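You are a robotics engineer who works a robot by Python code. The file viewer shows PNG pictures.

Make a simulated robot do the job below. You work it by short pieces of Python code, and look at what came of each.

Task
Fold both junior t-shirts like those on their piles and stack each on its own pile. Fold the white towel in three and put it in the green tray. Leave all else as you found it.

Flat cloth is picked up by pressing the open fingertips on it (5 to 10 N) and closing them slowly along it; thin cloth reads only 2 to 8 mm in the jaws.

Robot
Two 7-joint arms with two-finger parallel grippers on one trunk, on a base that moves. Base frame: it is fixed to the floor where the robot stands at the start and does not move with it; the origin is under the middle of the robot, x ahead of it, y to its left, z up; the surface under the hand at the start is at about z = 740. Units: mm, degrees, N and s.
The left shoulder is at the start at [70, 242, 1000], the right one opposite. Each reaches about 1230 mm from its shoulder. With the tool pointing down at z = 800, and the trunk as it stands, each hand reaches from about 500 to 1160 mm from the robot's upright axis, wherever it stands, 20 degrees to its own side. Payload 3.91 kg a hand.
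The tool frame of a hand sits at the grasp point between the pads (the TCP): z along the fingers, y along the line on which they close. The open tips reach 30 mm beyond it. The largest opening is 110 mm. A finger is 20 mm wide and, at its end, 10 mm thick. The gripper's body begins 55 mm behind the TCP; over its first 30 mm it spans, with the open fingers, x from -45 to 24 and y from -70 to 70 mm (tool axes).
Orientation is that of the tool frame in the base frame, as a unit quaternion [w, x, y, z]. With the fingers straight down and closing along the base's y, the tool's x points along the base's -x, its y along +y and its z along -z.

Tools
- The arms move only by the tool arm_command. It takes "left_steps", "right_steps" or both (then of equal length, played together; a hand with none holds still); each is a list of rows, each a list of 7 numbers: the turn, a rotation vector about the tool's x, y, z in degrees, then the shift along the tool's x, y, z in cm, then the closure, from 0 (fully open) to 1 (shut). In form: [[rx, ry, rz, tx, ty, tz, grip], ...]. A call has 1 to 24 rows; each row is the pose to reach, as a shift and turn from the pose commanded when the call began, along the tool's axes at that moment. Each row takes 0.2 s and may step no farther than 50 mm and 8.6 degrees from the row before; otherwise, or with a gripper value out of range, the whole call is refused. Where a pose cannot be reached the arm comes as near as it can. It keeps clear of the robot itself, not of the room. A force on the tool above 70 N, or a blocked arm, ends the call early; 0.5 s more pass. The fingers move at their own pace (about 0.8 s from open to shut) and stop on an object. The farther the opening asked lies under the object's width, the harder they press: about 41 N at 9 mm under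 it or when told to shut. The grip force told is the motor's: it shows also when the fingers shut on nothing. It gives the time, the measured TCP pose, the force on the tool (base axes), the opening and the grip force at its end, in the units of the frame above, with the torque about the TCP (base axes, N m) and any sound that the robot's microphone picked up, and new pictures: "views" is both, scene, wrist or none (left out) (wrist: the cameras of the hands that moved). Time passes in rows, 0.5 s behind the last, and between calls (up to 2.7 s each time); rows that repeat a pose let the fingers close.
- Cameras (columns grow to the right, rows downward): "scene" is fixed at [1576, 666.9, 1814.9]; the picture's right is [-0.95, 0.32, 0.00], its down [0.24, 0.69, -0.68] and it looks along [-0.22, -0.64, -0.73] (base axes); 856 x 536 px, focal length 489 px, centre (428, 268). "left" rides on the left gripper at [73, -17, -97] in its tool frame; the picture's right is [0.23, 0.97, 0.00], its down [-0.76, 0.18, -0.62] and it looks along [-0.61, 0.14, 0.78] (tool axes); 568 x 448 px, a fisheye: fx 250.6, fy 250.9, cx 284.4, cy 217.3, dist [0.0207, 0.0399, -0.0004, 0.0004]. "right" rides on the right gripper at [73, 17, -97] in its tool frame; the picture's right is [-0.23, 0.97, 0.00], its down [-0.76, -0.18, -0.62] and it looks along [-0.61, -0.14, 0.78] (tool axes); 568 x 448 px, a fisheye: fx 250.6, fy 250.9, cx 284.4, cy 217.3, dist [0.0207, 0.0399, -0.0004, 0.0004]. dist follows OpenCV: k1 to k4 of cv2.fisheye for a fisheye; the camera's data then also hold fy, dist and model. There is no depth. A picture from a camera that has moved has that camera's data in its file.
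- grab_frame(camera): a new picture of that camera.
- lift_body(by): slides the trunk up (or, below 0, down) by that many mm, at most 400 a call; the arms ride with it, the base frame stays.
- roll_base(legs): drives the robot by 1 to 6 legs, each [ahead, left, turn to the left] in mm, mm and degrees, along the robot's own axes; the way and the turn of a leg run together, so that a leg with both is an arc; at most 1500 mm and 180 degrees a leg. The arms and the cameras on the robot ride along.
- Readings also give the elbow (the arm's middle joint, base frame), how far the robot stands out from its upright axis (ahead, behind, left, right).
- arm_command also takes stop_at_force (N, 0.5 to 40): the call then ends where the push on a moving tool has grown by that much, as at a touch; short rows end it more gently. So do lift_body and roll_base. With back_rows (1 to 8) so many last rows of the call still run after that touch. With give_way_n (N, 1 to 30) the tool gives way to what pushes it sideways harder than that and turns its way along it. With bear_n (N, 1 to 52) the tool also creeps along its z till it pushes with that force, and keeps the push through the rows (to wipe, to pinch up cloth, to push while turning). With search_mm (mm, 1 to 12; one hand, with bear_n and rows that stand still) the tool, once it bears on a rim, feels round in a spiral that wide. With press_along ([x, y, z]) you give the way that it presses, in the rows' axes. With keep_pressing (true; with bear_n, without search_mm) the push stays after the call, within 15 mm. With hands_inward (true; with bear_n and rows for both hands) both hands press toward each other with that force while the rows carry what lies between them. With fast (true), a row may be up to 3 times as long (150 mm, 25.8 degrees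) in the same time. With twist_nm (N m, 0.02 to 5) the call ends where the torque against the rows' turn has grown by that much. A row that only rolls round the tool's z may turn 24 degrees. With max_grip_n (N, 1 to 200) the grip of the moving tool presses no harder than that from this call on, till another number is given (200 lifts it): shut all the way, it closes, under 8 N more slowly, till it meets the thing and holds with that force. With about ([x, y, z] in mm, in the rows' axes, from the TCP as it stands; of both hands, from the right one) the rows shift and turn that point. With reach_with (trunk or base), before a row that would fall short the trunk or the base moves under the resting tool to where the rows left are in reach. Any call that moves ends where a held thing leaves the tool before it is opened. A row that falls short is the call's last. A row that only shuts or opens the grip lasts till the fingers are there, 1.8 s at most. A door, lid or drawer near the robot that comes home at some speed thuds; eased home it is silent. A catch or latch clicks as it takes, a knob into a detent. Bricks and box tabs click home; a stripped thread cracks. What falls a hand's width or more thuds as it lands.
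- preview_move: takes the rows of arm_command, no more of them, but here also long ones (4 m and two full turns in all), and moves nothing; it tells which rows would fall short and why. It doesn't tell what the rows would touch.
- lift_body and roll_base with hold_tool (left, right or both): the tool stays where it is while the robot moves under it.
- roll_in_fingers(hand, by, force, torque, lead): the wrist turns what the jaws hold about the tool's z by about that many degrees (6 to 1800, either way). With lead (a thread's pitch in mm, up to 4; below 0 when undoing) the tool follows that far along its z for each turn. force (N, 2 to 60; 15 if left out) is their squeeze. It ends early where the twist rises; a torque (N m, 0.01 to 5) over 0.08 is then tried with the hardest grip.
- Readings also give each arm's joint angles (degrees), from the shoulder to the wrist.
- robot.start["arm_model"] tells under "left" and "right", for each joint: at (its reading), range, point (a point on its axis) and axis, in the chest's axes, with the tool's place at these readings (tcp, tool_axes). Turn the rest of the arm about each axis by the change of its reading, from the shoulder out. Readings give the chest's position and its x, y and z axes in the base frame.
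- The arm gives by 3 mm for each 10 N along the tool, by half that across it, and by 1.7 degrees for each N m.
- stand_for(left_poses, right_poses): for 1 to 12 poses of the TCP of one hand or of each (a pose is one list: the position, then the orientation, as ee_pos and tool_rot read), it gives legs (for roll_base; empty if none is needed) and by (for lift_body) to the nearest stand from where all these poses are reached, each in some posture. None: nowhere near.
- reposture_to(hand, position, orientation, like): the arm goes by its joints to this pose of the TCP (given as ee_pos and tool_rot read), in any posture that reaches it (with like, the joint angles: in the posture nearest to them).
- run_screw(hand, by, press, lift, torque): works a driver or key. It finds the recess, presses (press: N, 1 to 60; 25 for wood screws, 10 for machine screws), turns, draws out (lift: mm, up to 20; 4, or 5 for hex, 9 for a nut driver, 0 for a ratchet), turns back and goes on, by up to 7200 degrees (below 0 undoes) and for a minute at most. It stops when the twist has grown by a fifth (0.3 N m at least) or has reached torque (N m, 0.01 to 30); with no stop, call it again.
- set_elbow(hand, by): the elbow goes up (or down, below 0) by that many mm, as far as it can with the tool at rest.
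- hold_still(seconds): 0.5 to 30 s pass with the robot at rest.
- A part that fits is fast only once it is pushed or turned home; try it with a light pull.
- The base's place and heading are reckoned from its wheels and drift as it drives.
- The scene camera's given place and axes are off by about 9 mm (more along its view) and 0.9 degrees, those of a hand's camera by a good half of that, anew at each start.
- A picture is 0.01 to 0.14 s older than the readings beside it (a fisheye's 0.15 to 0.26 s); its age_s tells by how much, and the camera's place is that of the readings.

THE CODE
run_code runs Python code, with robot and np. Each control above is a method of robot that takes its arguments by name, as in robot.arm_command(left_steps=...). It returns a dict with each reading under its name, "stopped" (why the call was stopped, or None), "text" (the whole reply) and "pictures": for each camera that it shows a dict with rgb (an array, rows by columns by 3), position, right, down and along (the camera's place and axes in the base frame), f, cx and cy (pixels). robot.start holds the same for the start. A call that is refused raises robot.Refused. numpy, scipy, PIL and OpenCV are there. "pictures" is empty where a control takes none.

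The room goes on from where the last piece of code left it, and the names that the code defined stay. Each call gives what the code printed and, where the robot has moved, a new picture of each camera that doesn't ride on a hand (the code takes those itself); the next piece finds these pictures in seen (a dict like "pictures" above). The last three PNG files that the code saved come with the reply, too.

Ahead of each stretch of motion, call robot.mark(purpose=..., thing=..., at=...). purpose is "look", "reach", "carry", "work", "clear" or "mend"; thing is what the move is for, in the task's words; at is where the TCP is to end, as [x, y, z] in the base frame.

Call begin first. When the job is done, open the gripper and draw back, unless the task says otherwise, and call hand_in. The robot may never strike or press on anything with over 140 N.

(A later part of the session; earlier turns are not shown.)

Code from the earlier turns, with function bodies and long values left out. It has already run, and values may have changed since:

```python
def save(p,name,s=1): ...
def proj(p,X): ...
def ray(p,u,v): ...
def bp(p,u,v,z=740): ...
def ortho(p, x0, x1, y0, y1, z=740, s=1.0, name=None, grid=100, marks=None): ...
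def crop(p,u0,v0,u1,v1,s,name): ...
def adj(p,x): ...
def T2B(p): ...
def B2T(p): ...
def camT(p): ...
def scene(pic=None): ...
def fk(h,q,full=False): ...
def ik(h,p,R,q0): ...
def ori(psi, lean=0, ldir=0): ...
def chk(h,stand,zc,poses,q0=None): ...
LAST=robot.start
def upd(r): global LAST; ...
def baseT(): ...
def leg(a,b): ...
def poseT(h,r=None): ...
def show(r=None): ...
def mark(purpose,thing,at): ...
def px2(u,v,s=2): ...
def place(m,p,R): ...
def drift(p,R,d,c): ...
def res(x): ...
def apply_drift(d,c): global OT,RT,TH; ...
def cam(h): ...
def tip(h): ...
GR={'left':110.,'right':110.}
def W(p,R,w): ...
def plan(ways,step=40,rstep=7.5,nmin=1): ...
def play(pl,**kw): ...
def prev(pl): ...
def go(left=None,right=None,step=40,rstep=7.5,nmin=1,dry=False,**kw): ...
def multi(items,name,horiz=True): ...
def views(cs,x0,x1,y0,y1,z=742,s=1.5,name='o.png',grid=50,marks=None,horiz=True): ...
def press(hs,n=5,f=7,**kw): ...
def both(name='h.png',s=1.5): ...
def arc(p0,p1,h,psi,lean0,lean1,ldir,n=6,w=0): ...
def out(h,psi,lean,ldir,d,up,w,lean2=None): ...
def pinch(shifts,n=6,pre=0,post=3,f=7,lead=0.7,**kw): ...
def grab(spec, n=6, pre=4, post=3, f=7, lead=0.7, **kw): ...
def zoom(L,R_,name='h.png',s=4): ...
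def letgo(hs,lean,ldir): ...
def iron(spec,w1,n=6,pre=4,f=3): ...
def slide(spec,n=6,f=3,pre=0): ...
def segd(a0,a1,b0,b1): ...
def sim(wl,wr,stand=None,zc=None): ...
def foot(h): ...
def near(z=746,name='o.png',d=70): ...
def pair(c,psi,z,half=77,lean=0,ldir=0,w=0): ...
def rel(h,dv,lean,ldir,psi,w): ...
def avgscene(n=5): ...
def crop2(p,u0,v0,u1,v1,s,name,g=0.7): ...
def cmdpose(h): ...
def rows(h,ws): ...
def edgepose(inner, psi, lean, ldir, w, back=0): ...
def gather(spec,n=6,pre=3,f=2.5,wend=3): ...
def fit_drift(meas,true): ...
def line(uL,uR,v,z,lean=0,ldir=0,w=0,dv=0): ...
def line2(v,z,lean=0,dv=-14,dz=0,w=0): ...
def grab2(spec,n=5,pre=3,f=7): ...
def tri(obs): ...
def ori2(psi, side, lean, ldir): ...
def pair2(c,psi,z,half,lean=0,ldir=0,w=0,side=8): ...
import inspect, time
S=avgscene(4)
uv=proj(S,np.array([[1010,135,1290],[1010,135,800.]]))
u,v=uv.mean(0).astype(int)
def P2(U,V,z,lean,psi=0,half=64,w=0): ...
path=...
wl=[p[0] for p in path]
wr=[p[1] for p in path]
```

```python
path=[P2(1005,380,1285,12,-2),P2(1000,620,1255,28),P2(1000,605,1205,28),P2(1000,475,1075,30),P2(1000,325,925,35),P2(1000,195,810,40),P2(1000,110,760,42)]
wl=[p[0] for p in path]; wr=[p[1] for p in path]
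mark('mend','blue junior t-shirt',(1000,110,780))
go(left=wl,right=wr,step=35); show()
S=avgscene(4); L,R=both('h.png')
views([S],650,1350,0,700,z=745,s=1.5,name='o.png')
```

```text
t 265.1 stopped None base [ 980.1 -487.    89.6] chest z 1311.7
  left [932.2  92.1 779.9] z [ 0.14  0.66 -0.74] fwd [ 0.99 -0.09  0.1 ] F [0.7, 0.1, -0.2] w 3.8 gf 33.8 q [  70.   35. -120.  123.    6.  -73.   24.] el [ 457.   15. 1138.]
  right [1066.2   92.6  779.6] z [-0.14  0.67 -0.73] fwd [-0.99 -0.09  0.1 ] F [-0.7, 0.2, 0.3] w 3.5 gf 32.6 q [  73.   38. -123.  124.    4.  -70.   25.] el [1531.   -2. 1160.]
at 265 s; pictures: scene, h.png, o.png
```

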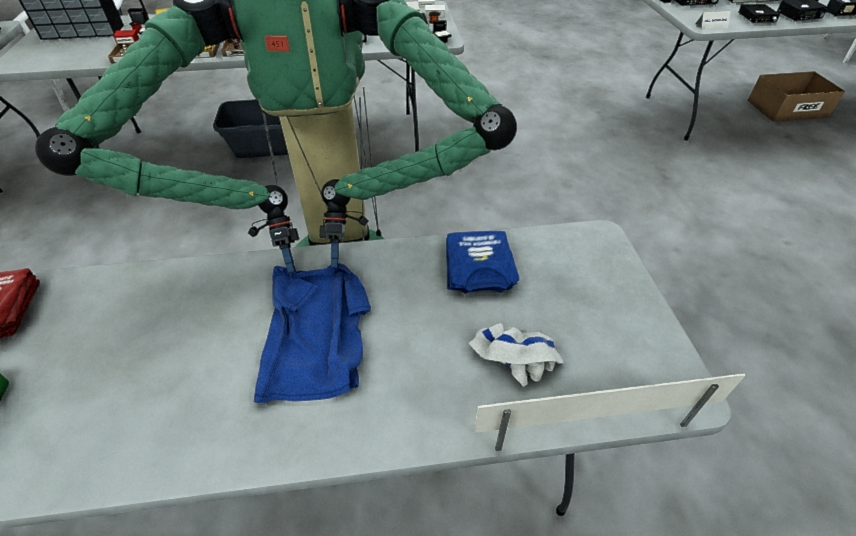

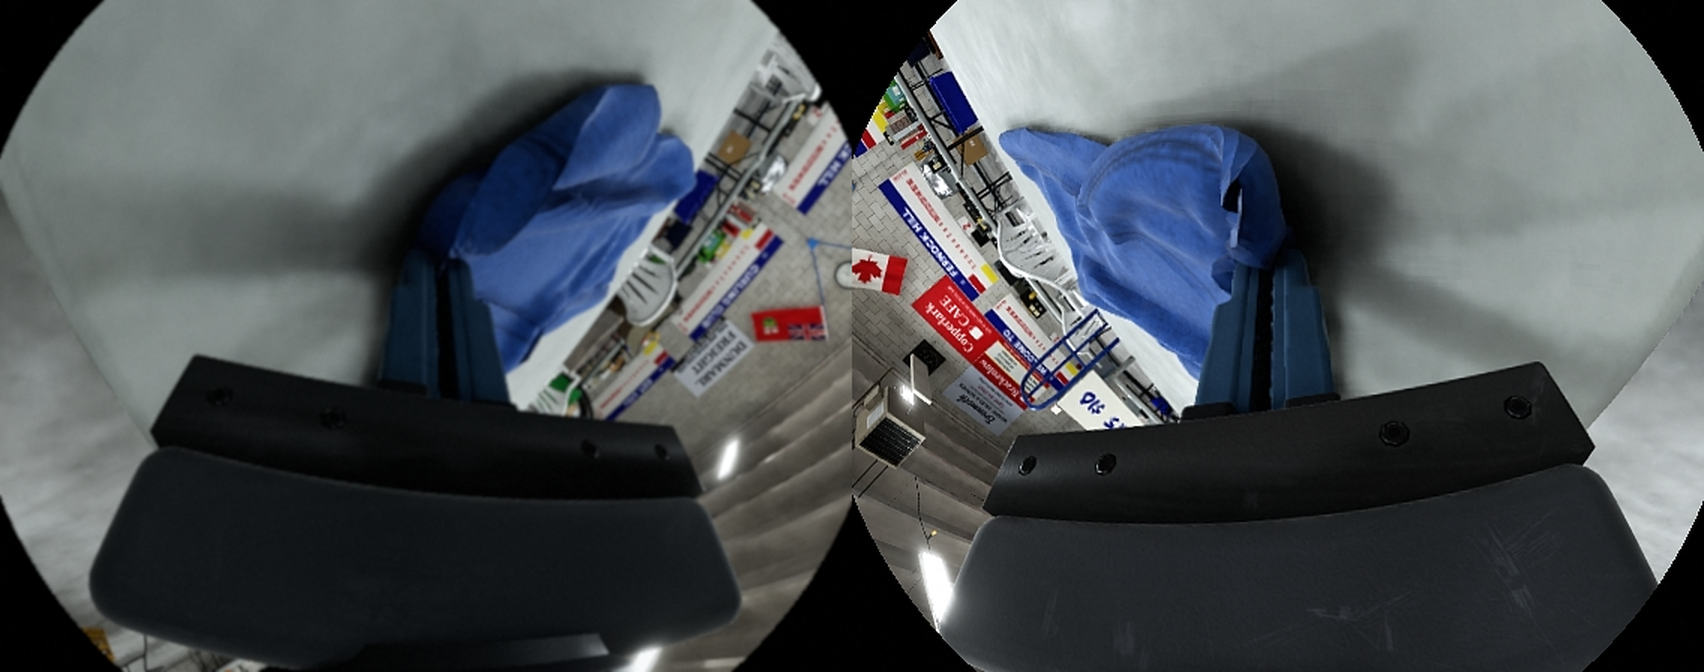

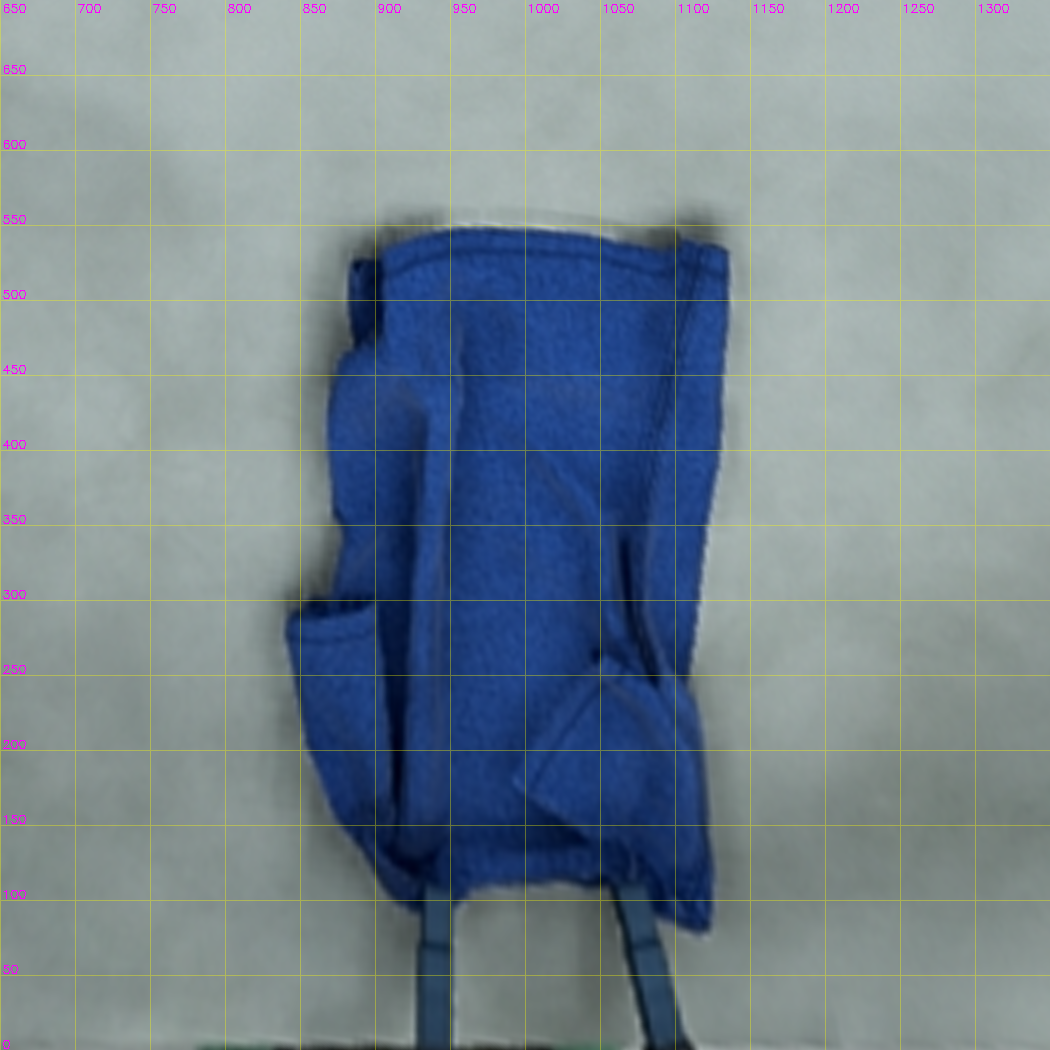

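```python
def r2(h,dv,lean,w,side=8):
    return W(tip(h)+dv,ori2(0 if h=='left' else 180,side,lean,-90),w)
wl=[r2('left',[0,-1,2],42,10),r2('left',[0,-4,6],42,18),r2('left',[0,-22,26],42,24),r2('left',[0,-35,70],35,28),W((900,180,930),ori(0,5,-90),34)]
wr=[r2('right',[0,-1,2],42,10),r2('right',[0,-4,6],42,18),r2('right',[0,-22,26],42,24),r2('right',[0,-35,70],35,28),W((1090,300,950),ori(180,5,-90),34)]
sim(wl,wr)
mark('clear','blue junior t-shirt',(900,180,960))
go(left=wl,right=wr,step=35); show()
S=avgscene(4); L,R=both('h.png')
views([S,L,R],780,1220,30,620,z=745,s=1.3,name='o.png')
```

```text
l [936. 111. 760.] e0 q[  70   35 -120  122    6  -72   24] elz1141 r [1062.  112.  760.] e0 q[  72   38 -123  123    5  -69   25] elz1161 gap 187
 l [936. 108. 764.] e0 q[  70   35 -120  122    6  -72   24] elz1142 r [1062.  109.  764.] e0 q[  72   38 -123  123    5  -69   25] elz1163 gap 187
 l [936.  90. 784.] e0 q[  71   36 -120  126    7  -75   24] elz1148 r [1062.   91.  784.] e0 q[  73   38 -123  127    5  -72   25] elz1169 gap 187
 l [936.  77. 828.] e0 q[  75   37 -118  130   19  -74   21] elz1184 r [1062.   78.  828.] e0 q[  78   40 -121  131   18  -71   21] elz1208 gap 187
 l [900. 180. 930.] e0 q[  83   39 -101  115   74  -78  -11] elz1255 r [1090.  300.  950.] e0 q[ 84  36 -98 100  79 -77 -25] elz1263 gap 225
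t 269.0 stopped None base [ 980.  -486.9   89.6] chest z 1312.6
  left [899.4 177.7 958.4] z [ 0.    0.09 -1.  ] fwd [1. 0. 0.] F [-0.3, 0.1, -0.1] w 33.6 gf 0.2 q [  90.   38. -109.  117.   76.  -72.   -8.] el [ 435.   35. 1303.]
  right [1091.1  298.4  978. ] z [-0.01  0.09 -1.  ] fwd [-1.   -0.    0.01] F [-0.1, 0.2, 0.6] w 34.6 gf 0.1 q [  96.   35. -113.  102.   85.  -68.  -22.] el [1506.   41. 1346.]
at 269 s; pictures: scene, h.png, o.png
```

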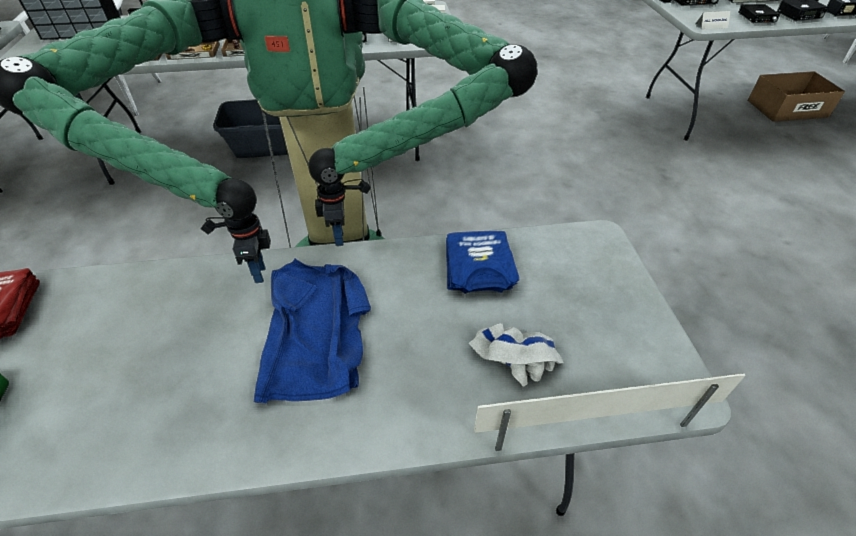

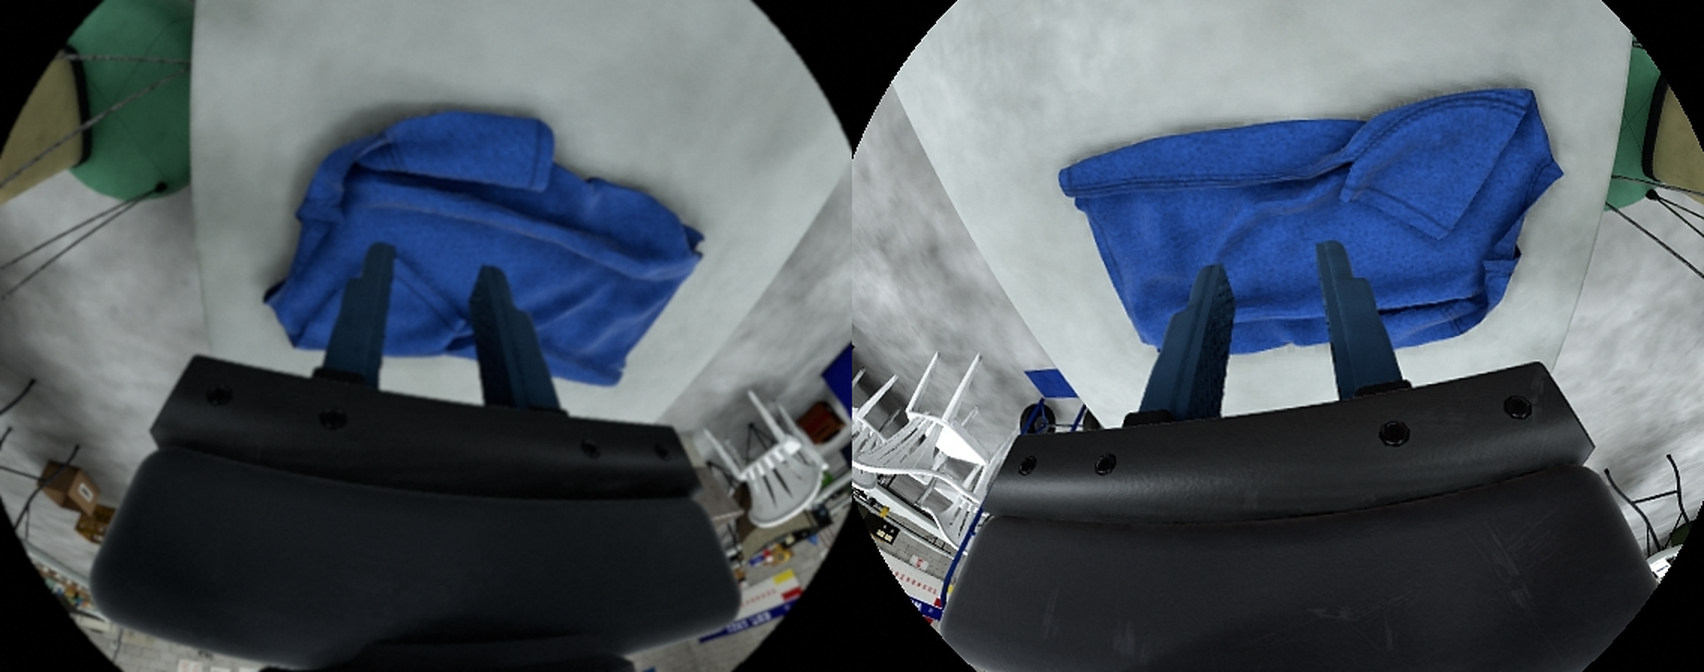

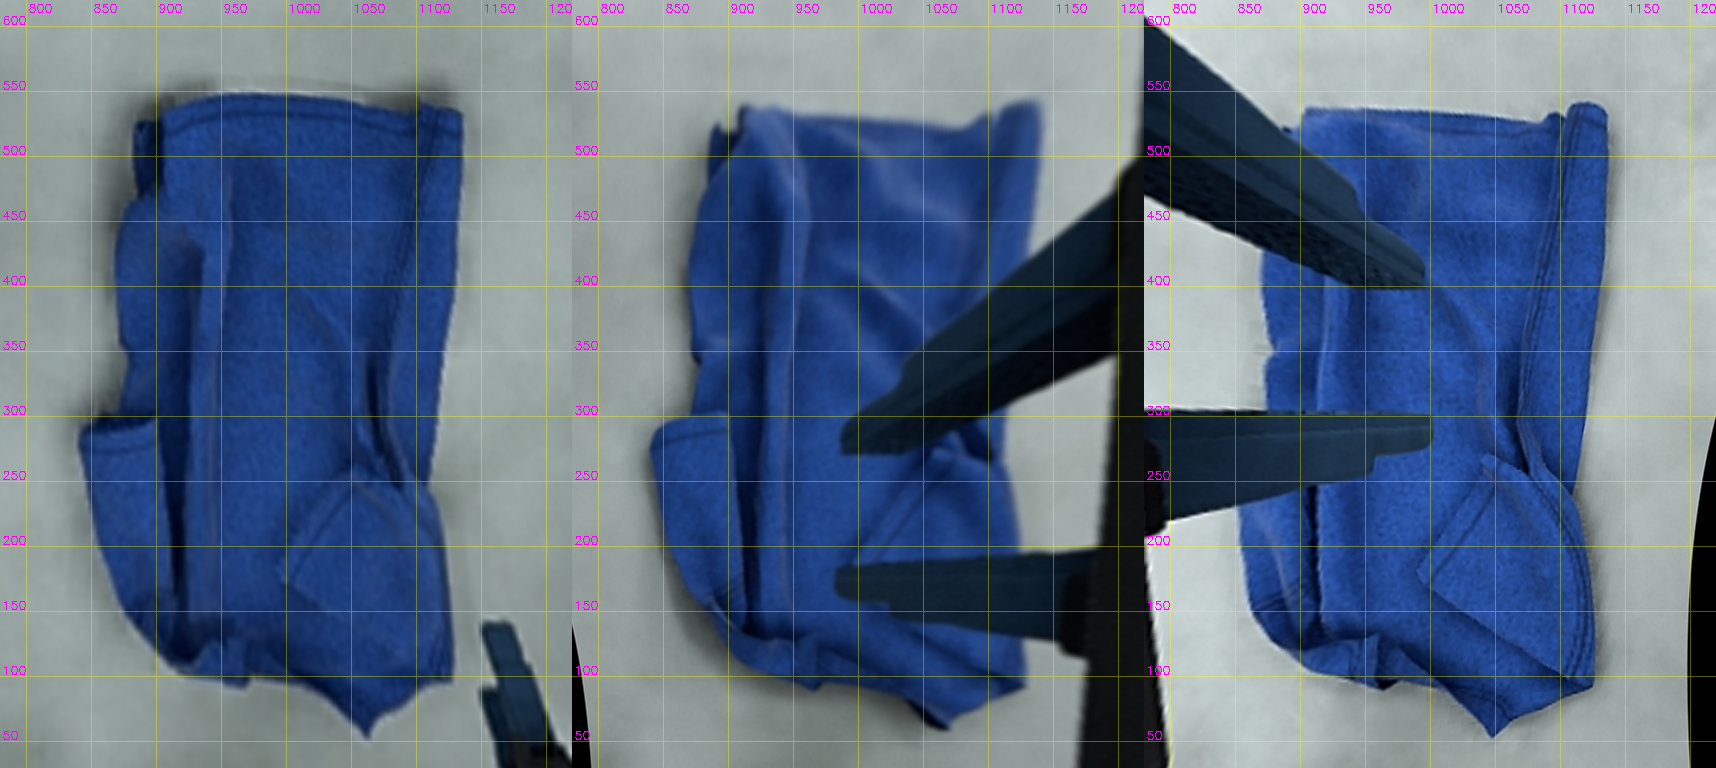

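```python
def avgcam(h,n=4):
    cs=[cam(h) for i in range(n)]; q=dict(cs[-1]); q['rgb']=np.mean([c['rgb'].astype(float) for c in cs],0).astype(np.uint8); return q
L=avgcam('left'); R=avgcam('right')
crop2(L,160,55,490,275,5,'a.png',0.65)
crop2(R,120,45,490,255,4.6,'b.png',0.65)
S=avgscene(8); crop2(S,240,245,385,415,6,'c.png',0.65)
```

```text
at 269 s; pictures: a.png, b.png, c.png
```

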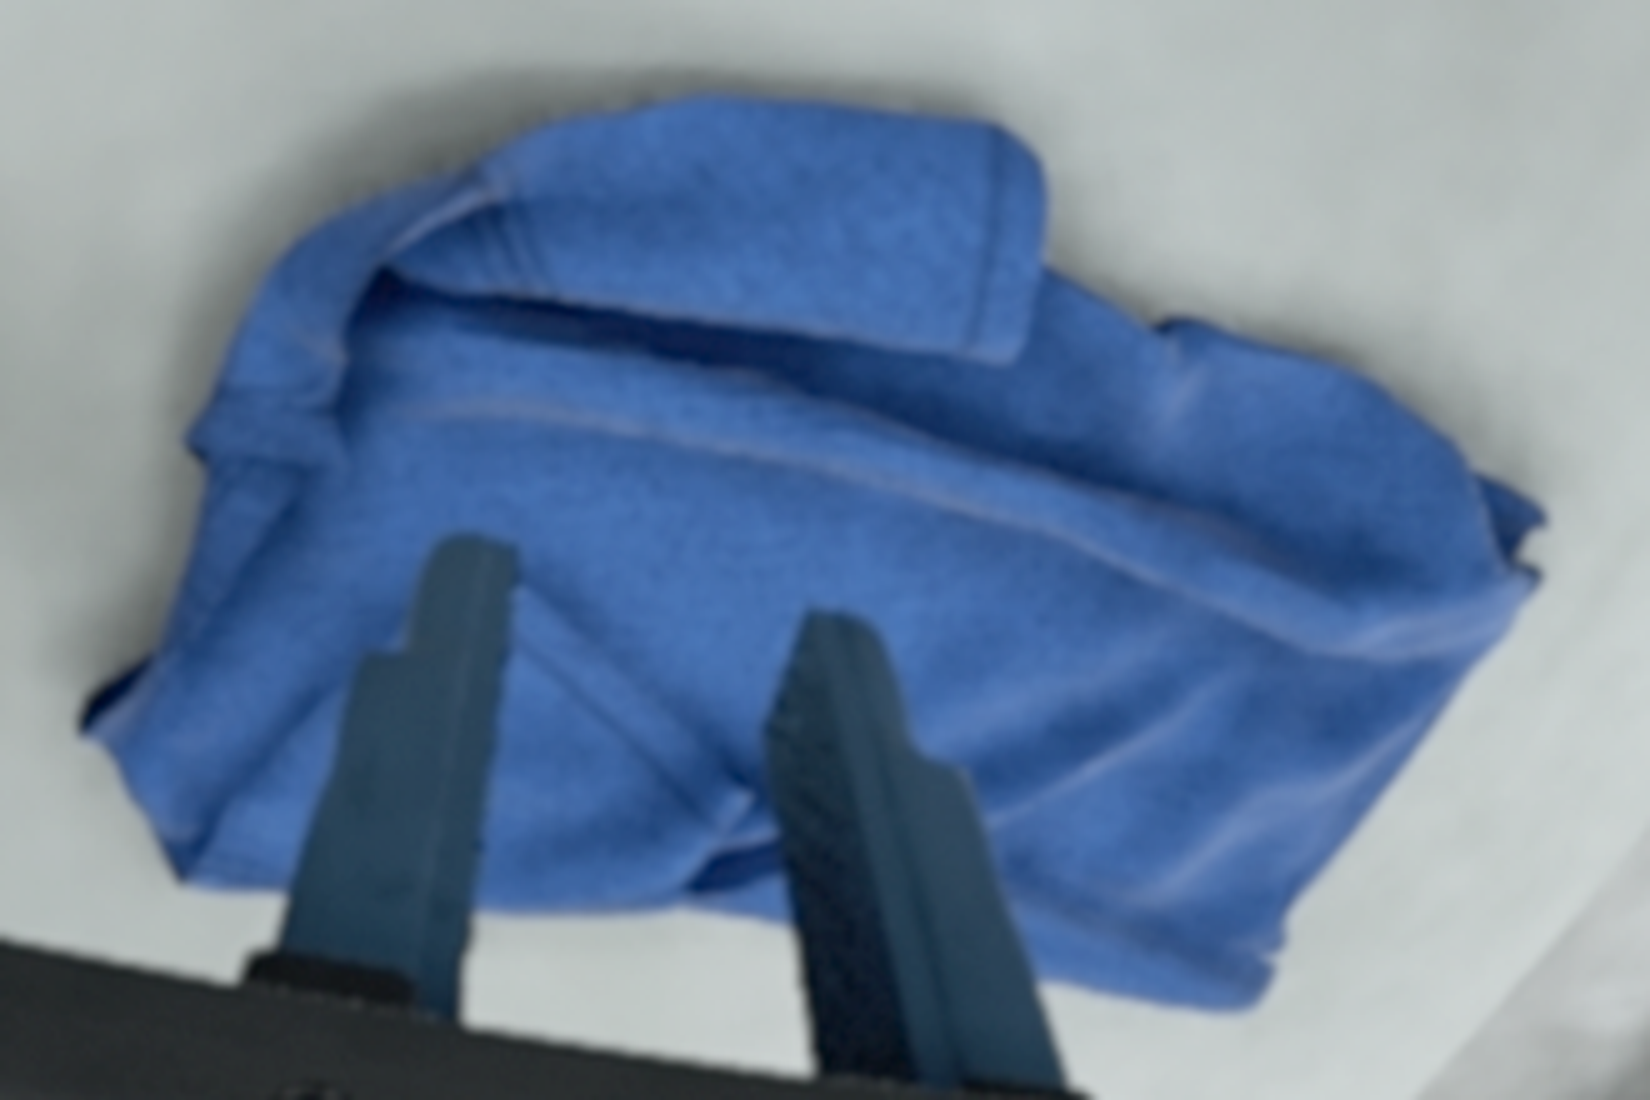

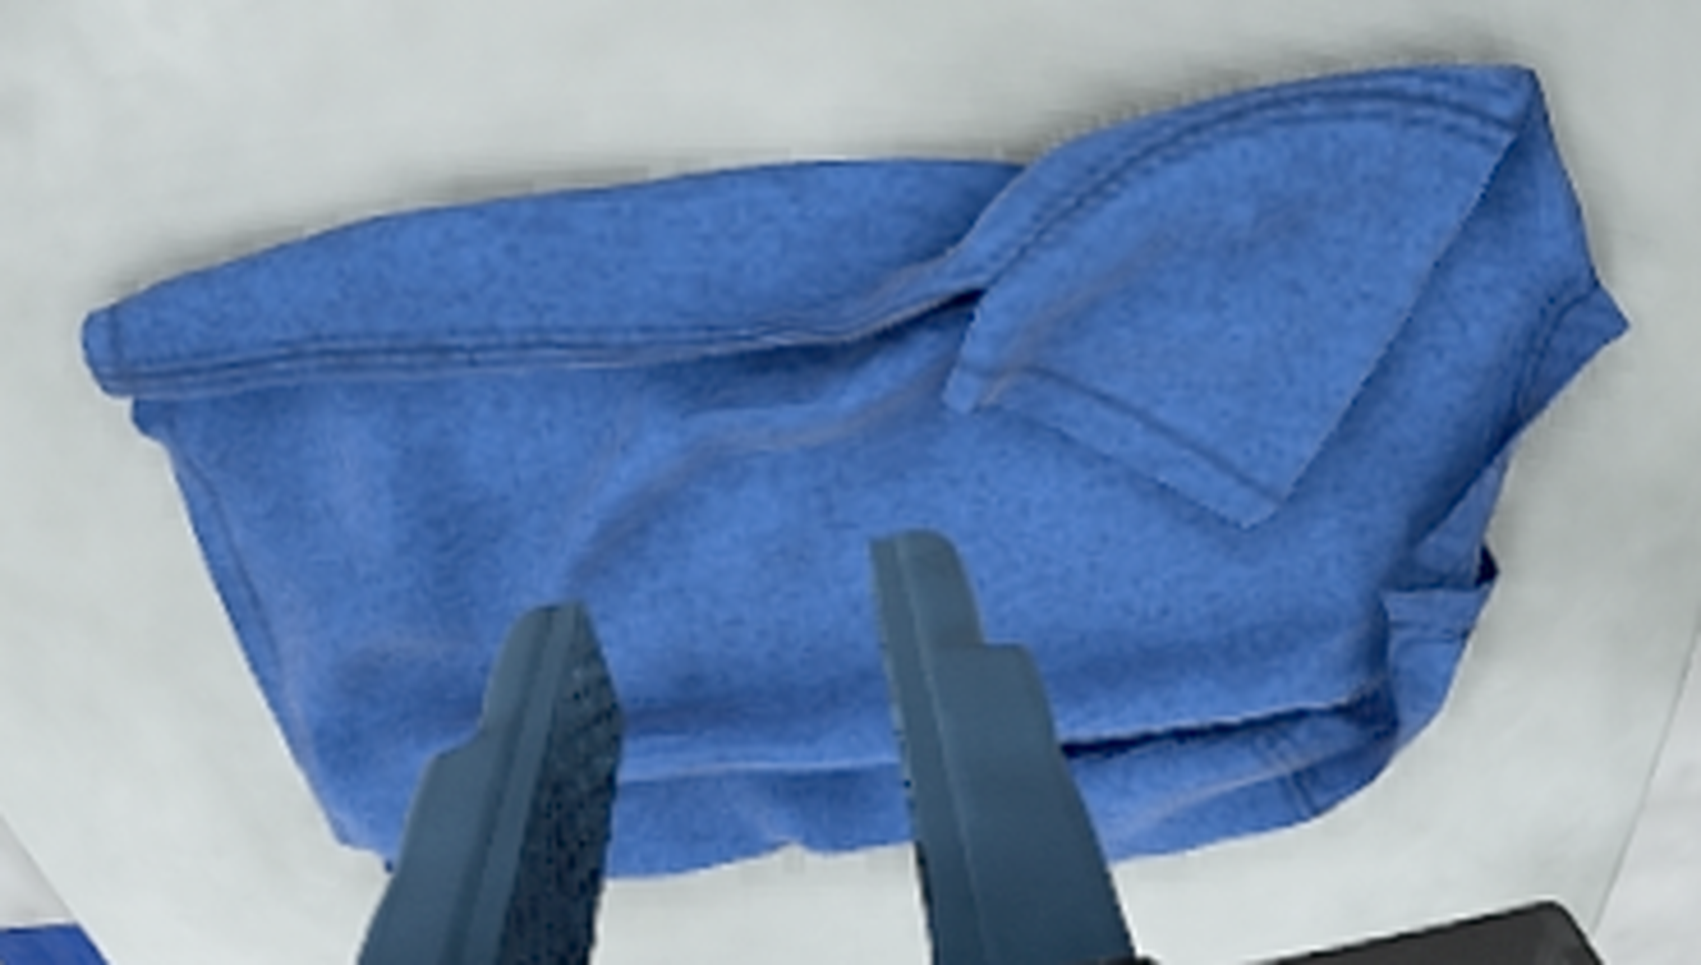

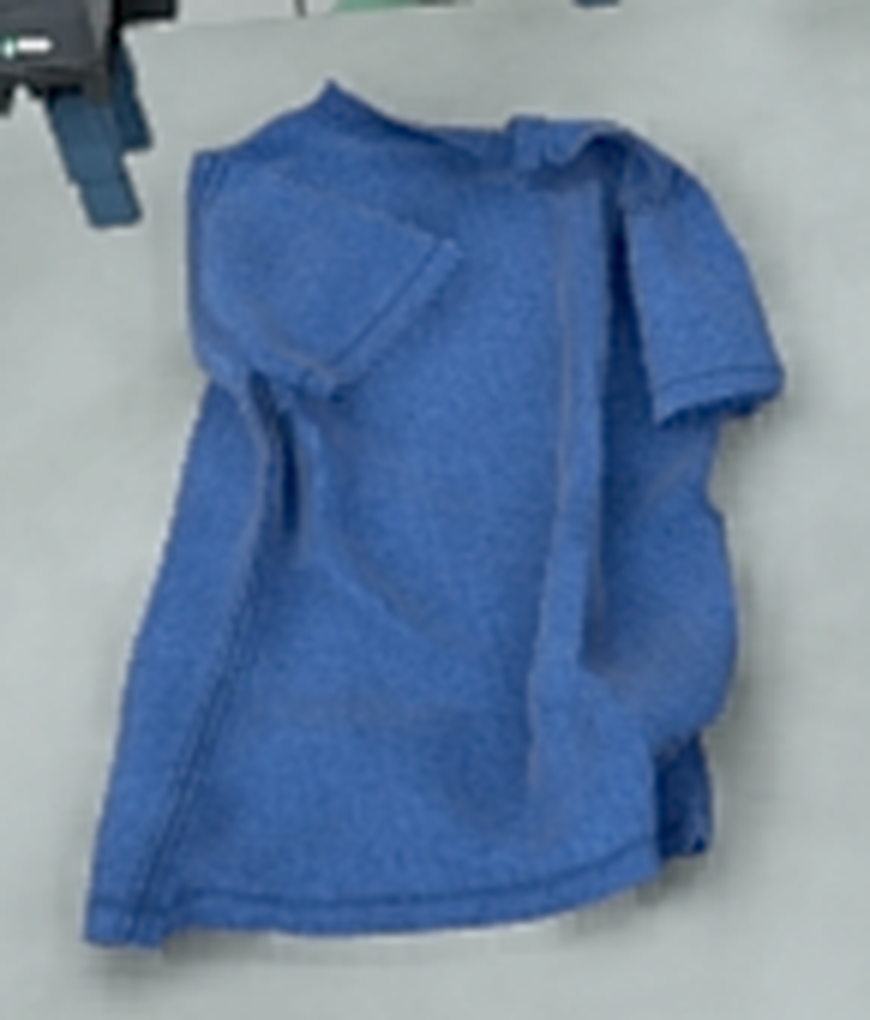

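```python
a=lambda x,y:(L,(160+x/5-.5,55+y/5-.5)); b=lambda x,y:(R,(120+x/4.6-.5,45+y/4.6-.5)); c=lambda x,y:(S,(240+x/6-.5,245+y/6-.5))
pts={'Lcuff inner':[a(1018,362),c(660,424)],
'Lcuff outer':[a(1030,145),c(783,385)],
'L hem low':[a(1545,522),c(708,850)],
'L hem top':[a(1538,580),c(660,868),b(335,835)],
'L collar curl':[a(188,440),c(512,120),b(1497,585)],
'L collar curl2':[a(340,465),c(520,168),b(1385,595)],
'R neck':[a(88,735),c(331,80),b(1628,325)],
'R shoulder':[a(185,880),c(195,155),b(1532,70)],
'R tip':[a(520,578),c(457,243),b(1250,527)],
'R cuff low':[a(755,795),c(335,397),b(958,410)],
'R hem corner':[c(160,945),b(108,393)],
'R hem fold':[c(88,940),b(90,318),a(1255,1005)],
'R hem body':[c(170,925),b(135,425),a(1285,940)],
'L armhole':[a(545,285),c(630,205),b(1262,737)],
'L notch':[a(1160,330),c(715,505),b(795,845)],
}
for k,v in pts.items(): print(k,tri(v))
```

```text
Lcuff inner (array([898., 303., 748.]), [0.2, 0.2])
Lcuff outer (array([841., 285., 746.]), [0.5, 0.5])
L hem low (array([888., 524., 744.]), [3.3, 3.3])
L hem top (array([909., 534., 747.]), [2.2, 5.0, 3.2])
L collar curl (array([965.,  93., 748.]), [2.5, 4.8, 3.3])
L collar curl2 (array([963., 133., 751.]), [1.4, 0.3, 1.3])
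R neck (array([1056.,   67.,  762.]), [0.7, 2.7, 2.2])
R shoulder (array([1126.,   94.,  744.]), [0.4, 2.2, 2.0])
R tip (array([992., 183., 752.]), [3.3, 2.1, 1.5])
R cuff low (array([1046.,  270.,  757.]), [1.8, 2.7, 2.9])
R hem corner (array([1107.,  539.,  744.]), [1.9, 1.9])
R hem fold (array([1133.,  535.,  747.]), [0.5, 3.3, 3.5])
R hem body (array([1097.,  532.,  746.]), [3.8, 2.0, 2.6])
L armhole (array([909., 174., 753.]), [2.7, 3.9, 3.4])
L notch (array([877., 348., 741.]), [3.0, 1.6, 2.7])
at 269 s; pictures: none, as the robot has not moved
```

```python
mark('mend','blue junior t-shirt',(885,288,780))
wl=[W((884,287,930),ori2(0,8,0,-90),0)]; wr=[W((1013,185,930),ori2(180,8,0,-90),0)]
wl0=[W((890,235,930),ori2(0,4,2,-90),15)]+wl; wr0=[W((1070,230,940),ori2(180,4,2,-90),15)]+wr
sim(wl0,wr0)
go(left=wl0,right=wr0,step=35)
upd(robot.lift_body(by=-160)); show(); print(tip('left'),tip('right'))
near(z=750)
```

```text
l [890. 235. 930.] e0 q[  88   38 -106  107   83  -69  -19] elz1292 r [1070.  230.  940.] e0 q[  94   36 -112  108   86  -66  -19] elz1332 gap 211
 l [884. 287. 930.] e0 q[  86   37 -104   99   89  -68  -28] elz1281 r [1013.  185.  930.] e0 q[  91   33 -111  111   86  -63  -13] elz1317 gap 216
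t 273.7 stopped None base [ 980.1 -487.    89.6] chest z 1154.6
  left [880.3 285.8 801.4] z [ 0.14  0.   -0.99] fwd [ 0.99 -0.    0.14] F [-0.2, 0.1, -0.1] w 0.0 gf 28.8 q [  88.   38. -104.  101.   88.  -68.  -27.] el [ 435.   34. 1128.]
  right [1016.3  184.1  801.9] z [-0.14 -0.   -0.99] fwd [-0.99  0.    0.14] F [-0.1, -0.3, 0.0] w 0.0 gf 31.5 q [  92.   34. -111.  113.   85.  -64.  -11.] el [1498.   47. 1161.]
[884.42963855 285.8959795  771.68886836] [1012.18444365  184.11792921  772.18150858]
at 274 s; pictures: scene, o.png
```

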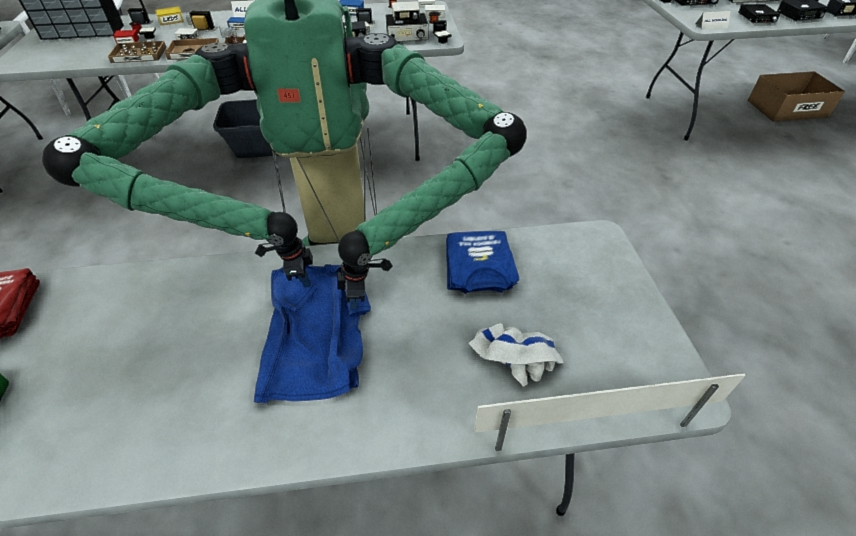

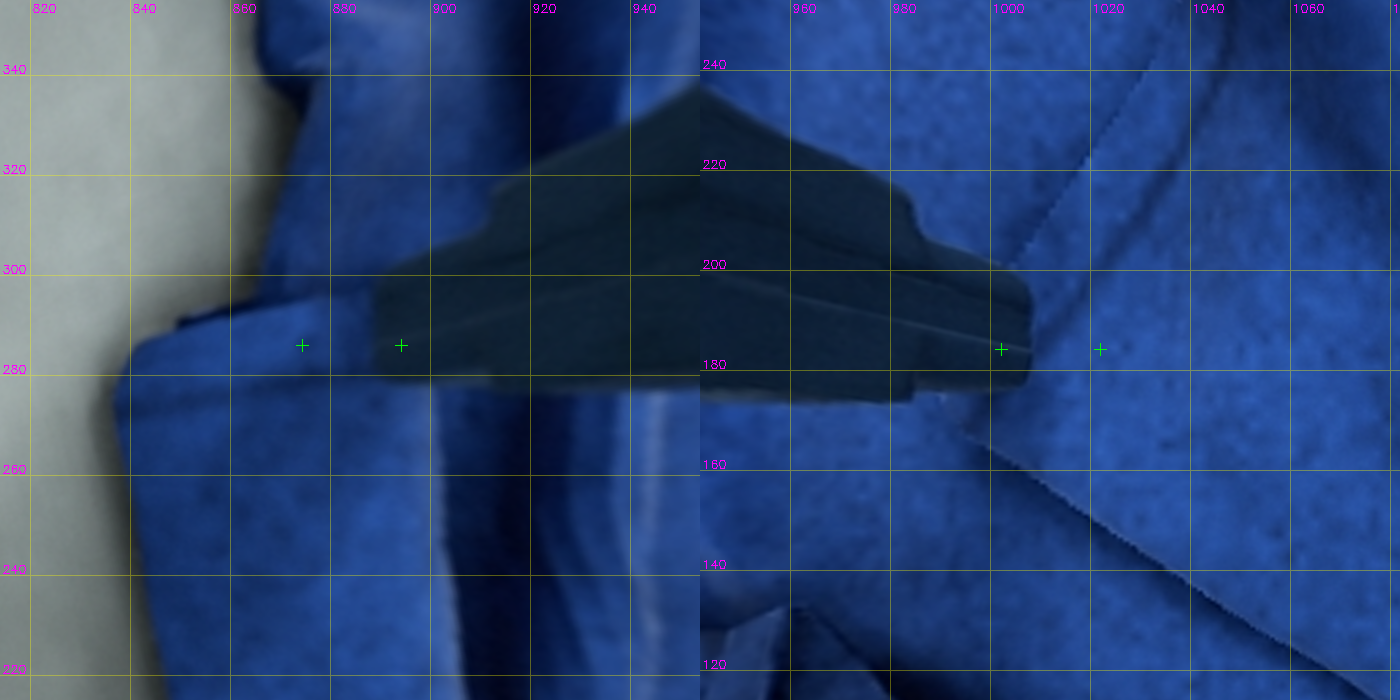

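```python
def stroke(paths,pre=3,f=4,**kw):
    # paths: hand -> list of (U,V) points, one per row
    st={}
    for h,ps in paths.items():
        p,R=poseT(h); t=tip(h); g=float(1-GR[h]/110); o=[[0,0,0,0,0,0,g]]*pre
        for q in ps:
            d=R.T@np.array([q[0]-t[0],q[1]-t[1],0.])/10; o.append([0,0,0,*map(float,d),g])
        st[h+'_steps']=o
    return upd(robot.arm_command(**st,bear_n=f,**kw))
def poly(pts,n,hold0=0):
    P=np.array(pts,float); s=np.r_[0,np.cumsum(np.linalg.norm(np.diff(P,axis=0),axis=1))]
    t=np.linspace(0,s[-1],n-hold0+1)[1:]
    return [tuple(P[0])]*hold0+list(zip(np.interp(t,s,P[:,0]),np.interp(t,s,P[:,1])))
go(left=[W((886,282,748),ori2(0,8,0,-90),0)],right=[W((1008,176,746),ori2(180,8,0,-90),0)],step=15)
show()
mark('work','blue junior t-shirt',(795,270,772))
stroke({'left':poly([(886,282),(790,272)],9),'right':poly([(1008,176),(1085,178)],9,3)},pre=4,f=4); show()
S=avgscene(3); L,R=both('h.png'); views([S],700,1300,30,620,z=745,s=1.5,name='o.png')
```

```text
t 274.9 stopped None base [ 980.1 -487.    89.6] chest z 1154.8
  left [882.3 282.2 778.1] z [ 0.14  0.   -0.99] fwd [ 0.99 -0.    0.14] F [-0.3, 0.4, 1.1] w 0.0 gf 28.8 q [  86.   38. -104.  101.   86.  -67.  -26.] el [ 438.   35. 1115.]
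  right [1012.2  176.4  775.4] z [-0.14 -0.   -0.99] fwd [-0.99  0.    0.14] F [0.6, 0.1, 2.1] w 0.0 gf 31.8 q [  90.   33. -112.  112.   83.  -62.  -10.] el [1493.   50. 1145.]
t 278.0 stopped None base [ 980.1 -487.    89.6] chest z 1154.8
  left [786.4 272.2 772.9] z [ 0.14  0.   -0.99] fwd [ 0.99 -0.    0.14] F [1.3, -1.3, 4.6] w 0.0 gf 28.5 q [  85.   47. -104.  103.   86.  -67.  -33.] el [ 372.  -18. 1111.]
  right [1087.   178.   774.4] z [-0.14  0.   -0.99] fwd [-0.99  0.    0.14] F [-3.4, 1.0, 10.4] w 0.0 gf 31.5 q [  90.   41. -112.  114.   82.  -62.  -16.] el [1555.    8. 1142.]
at 278 s; pictures: scene, h.png, o.png
```

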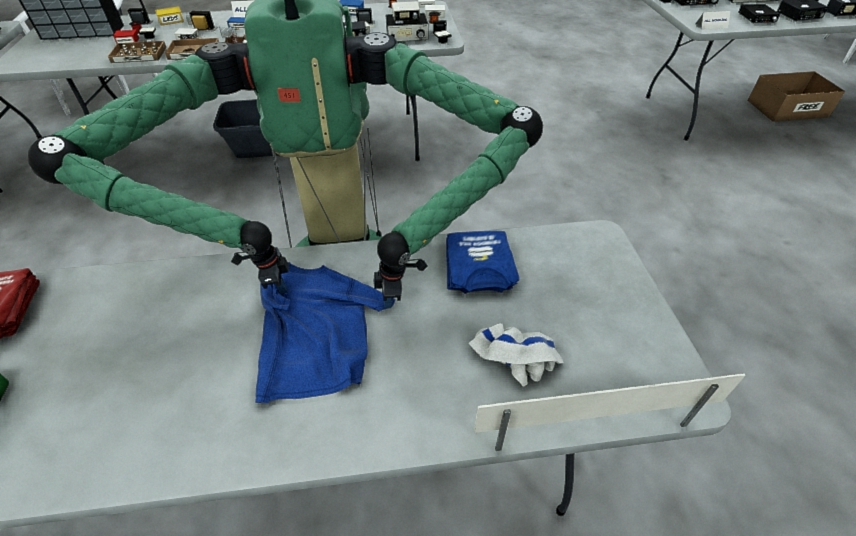

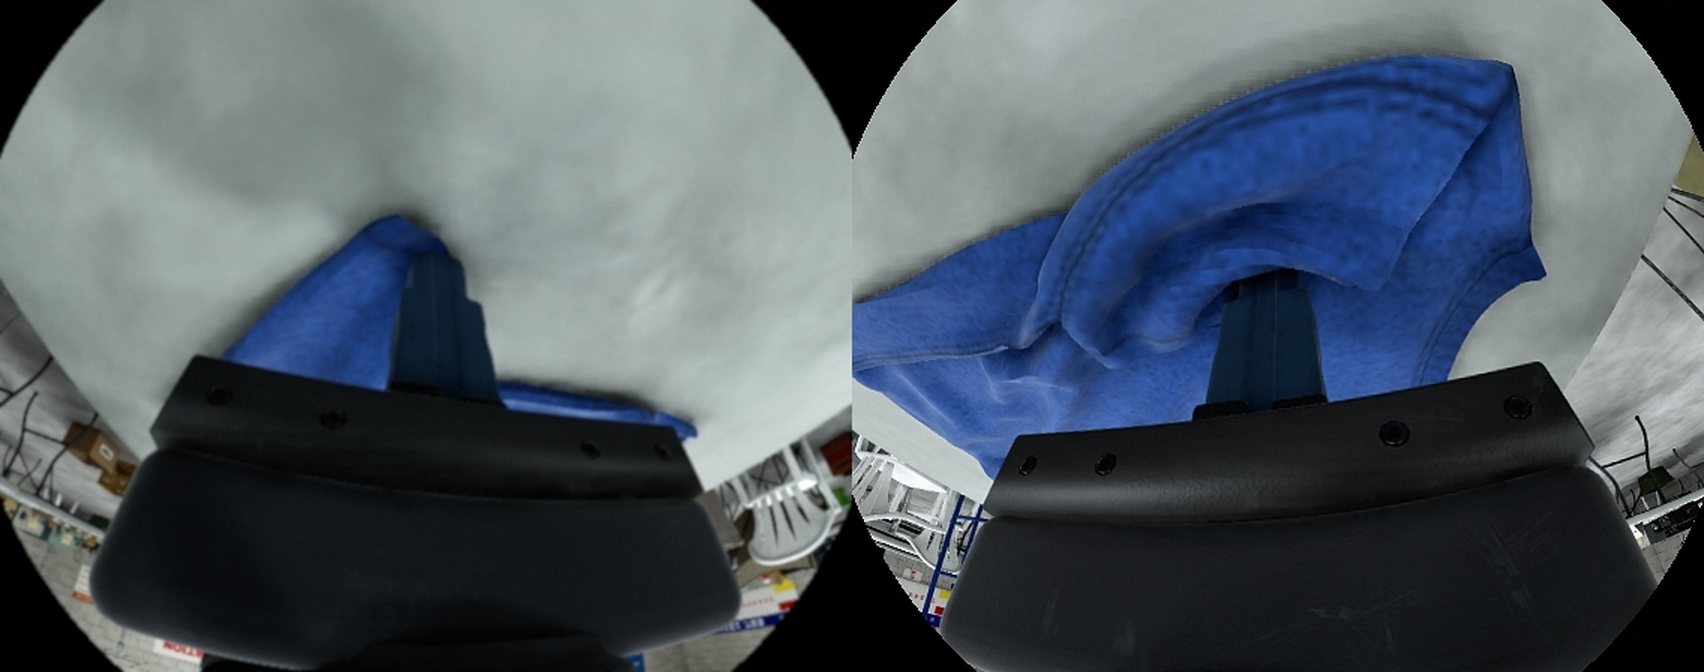

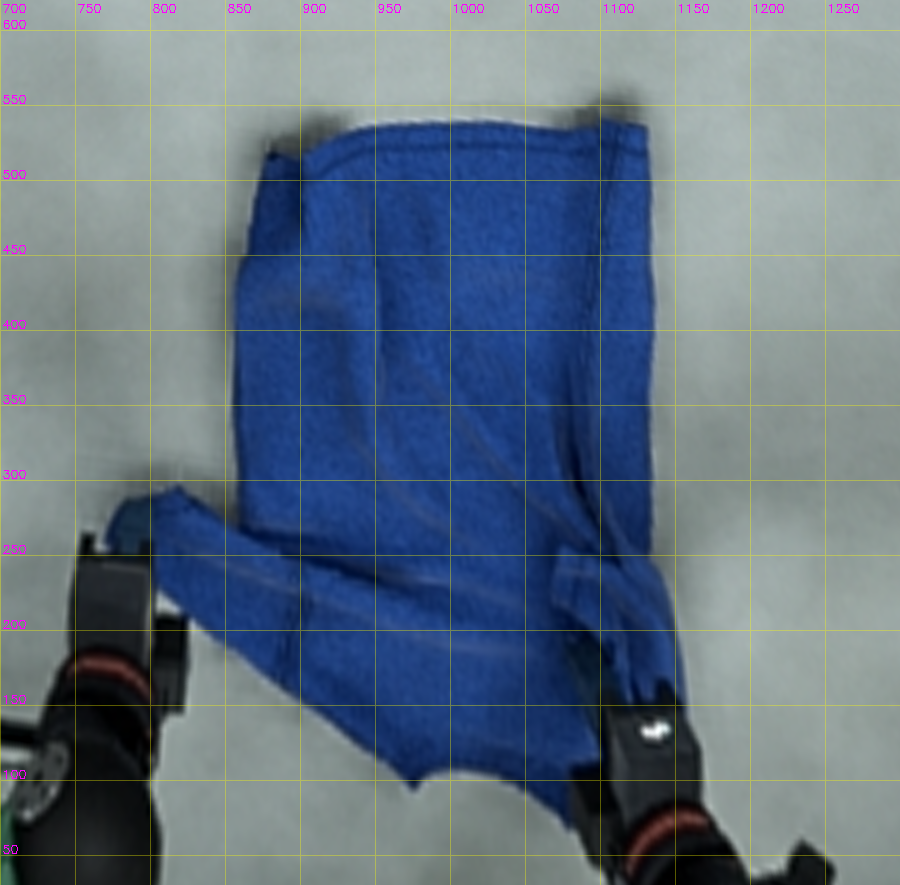

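```python
mark('work','blue junior t-shirt',(1265,185,772))
stroke({'left':poly([(790,272),(768,240),(752,205)],14,2),'right':poly([(1083,178),(1250,185)],14)},pre=1,f=3.5); show()
S=avgscene(3); L,R=both('h.png'); views([S],700,1320,30,620,z=745,s=1.5,name='o.png')
```

```text
t 281.8 stopped None base [ 980.1 -487.    89.6] chest z 1154.9
  left [748.1 204.3 771. ] z [ 0.14  0.01 -0.99] fwd [ 0.99 -0.    0.14] F [1.4, 2.8, 3.6] w 0.0 gf 28.7 q [  84.   54. -104.  112.   83.  -67.  -30.] el [ 321.  -70. 1109.]
  right [1255.3  185.1  774.3] z [-0.14 -0.   -0.99] fwd [-0.99  0.    0.14] F [-2.7, -0.2, 9.9] w 0.0 gf 31.6 q [  90.   57. -111.  114.   85.  -64.  -34.] el [1661. -102. 1140.]
at 282 s; pictures: scene, h.png, o.png
```

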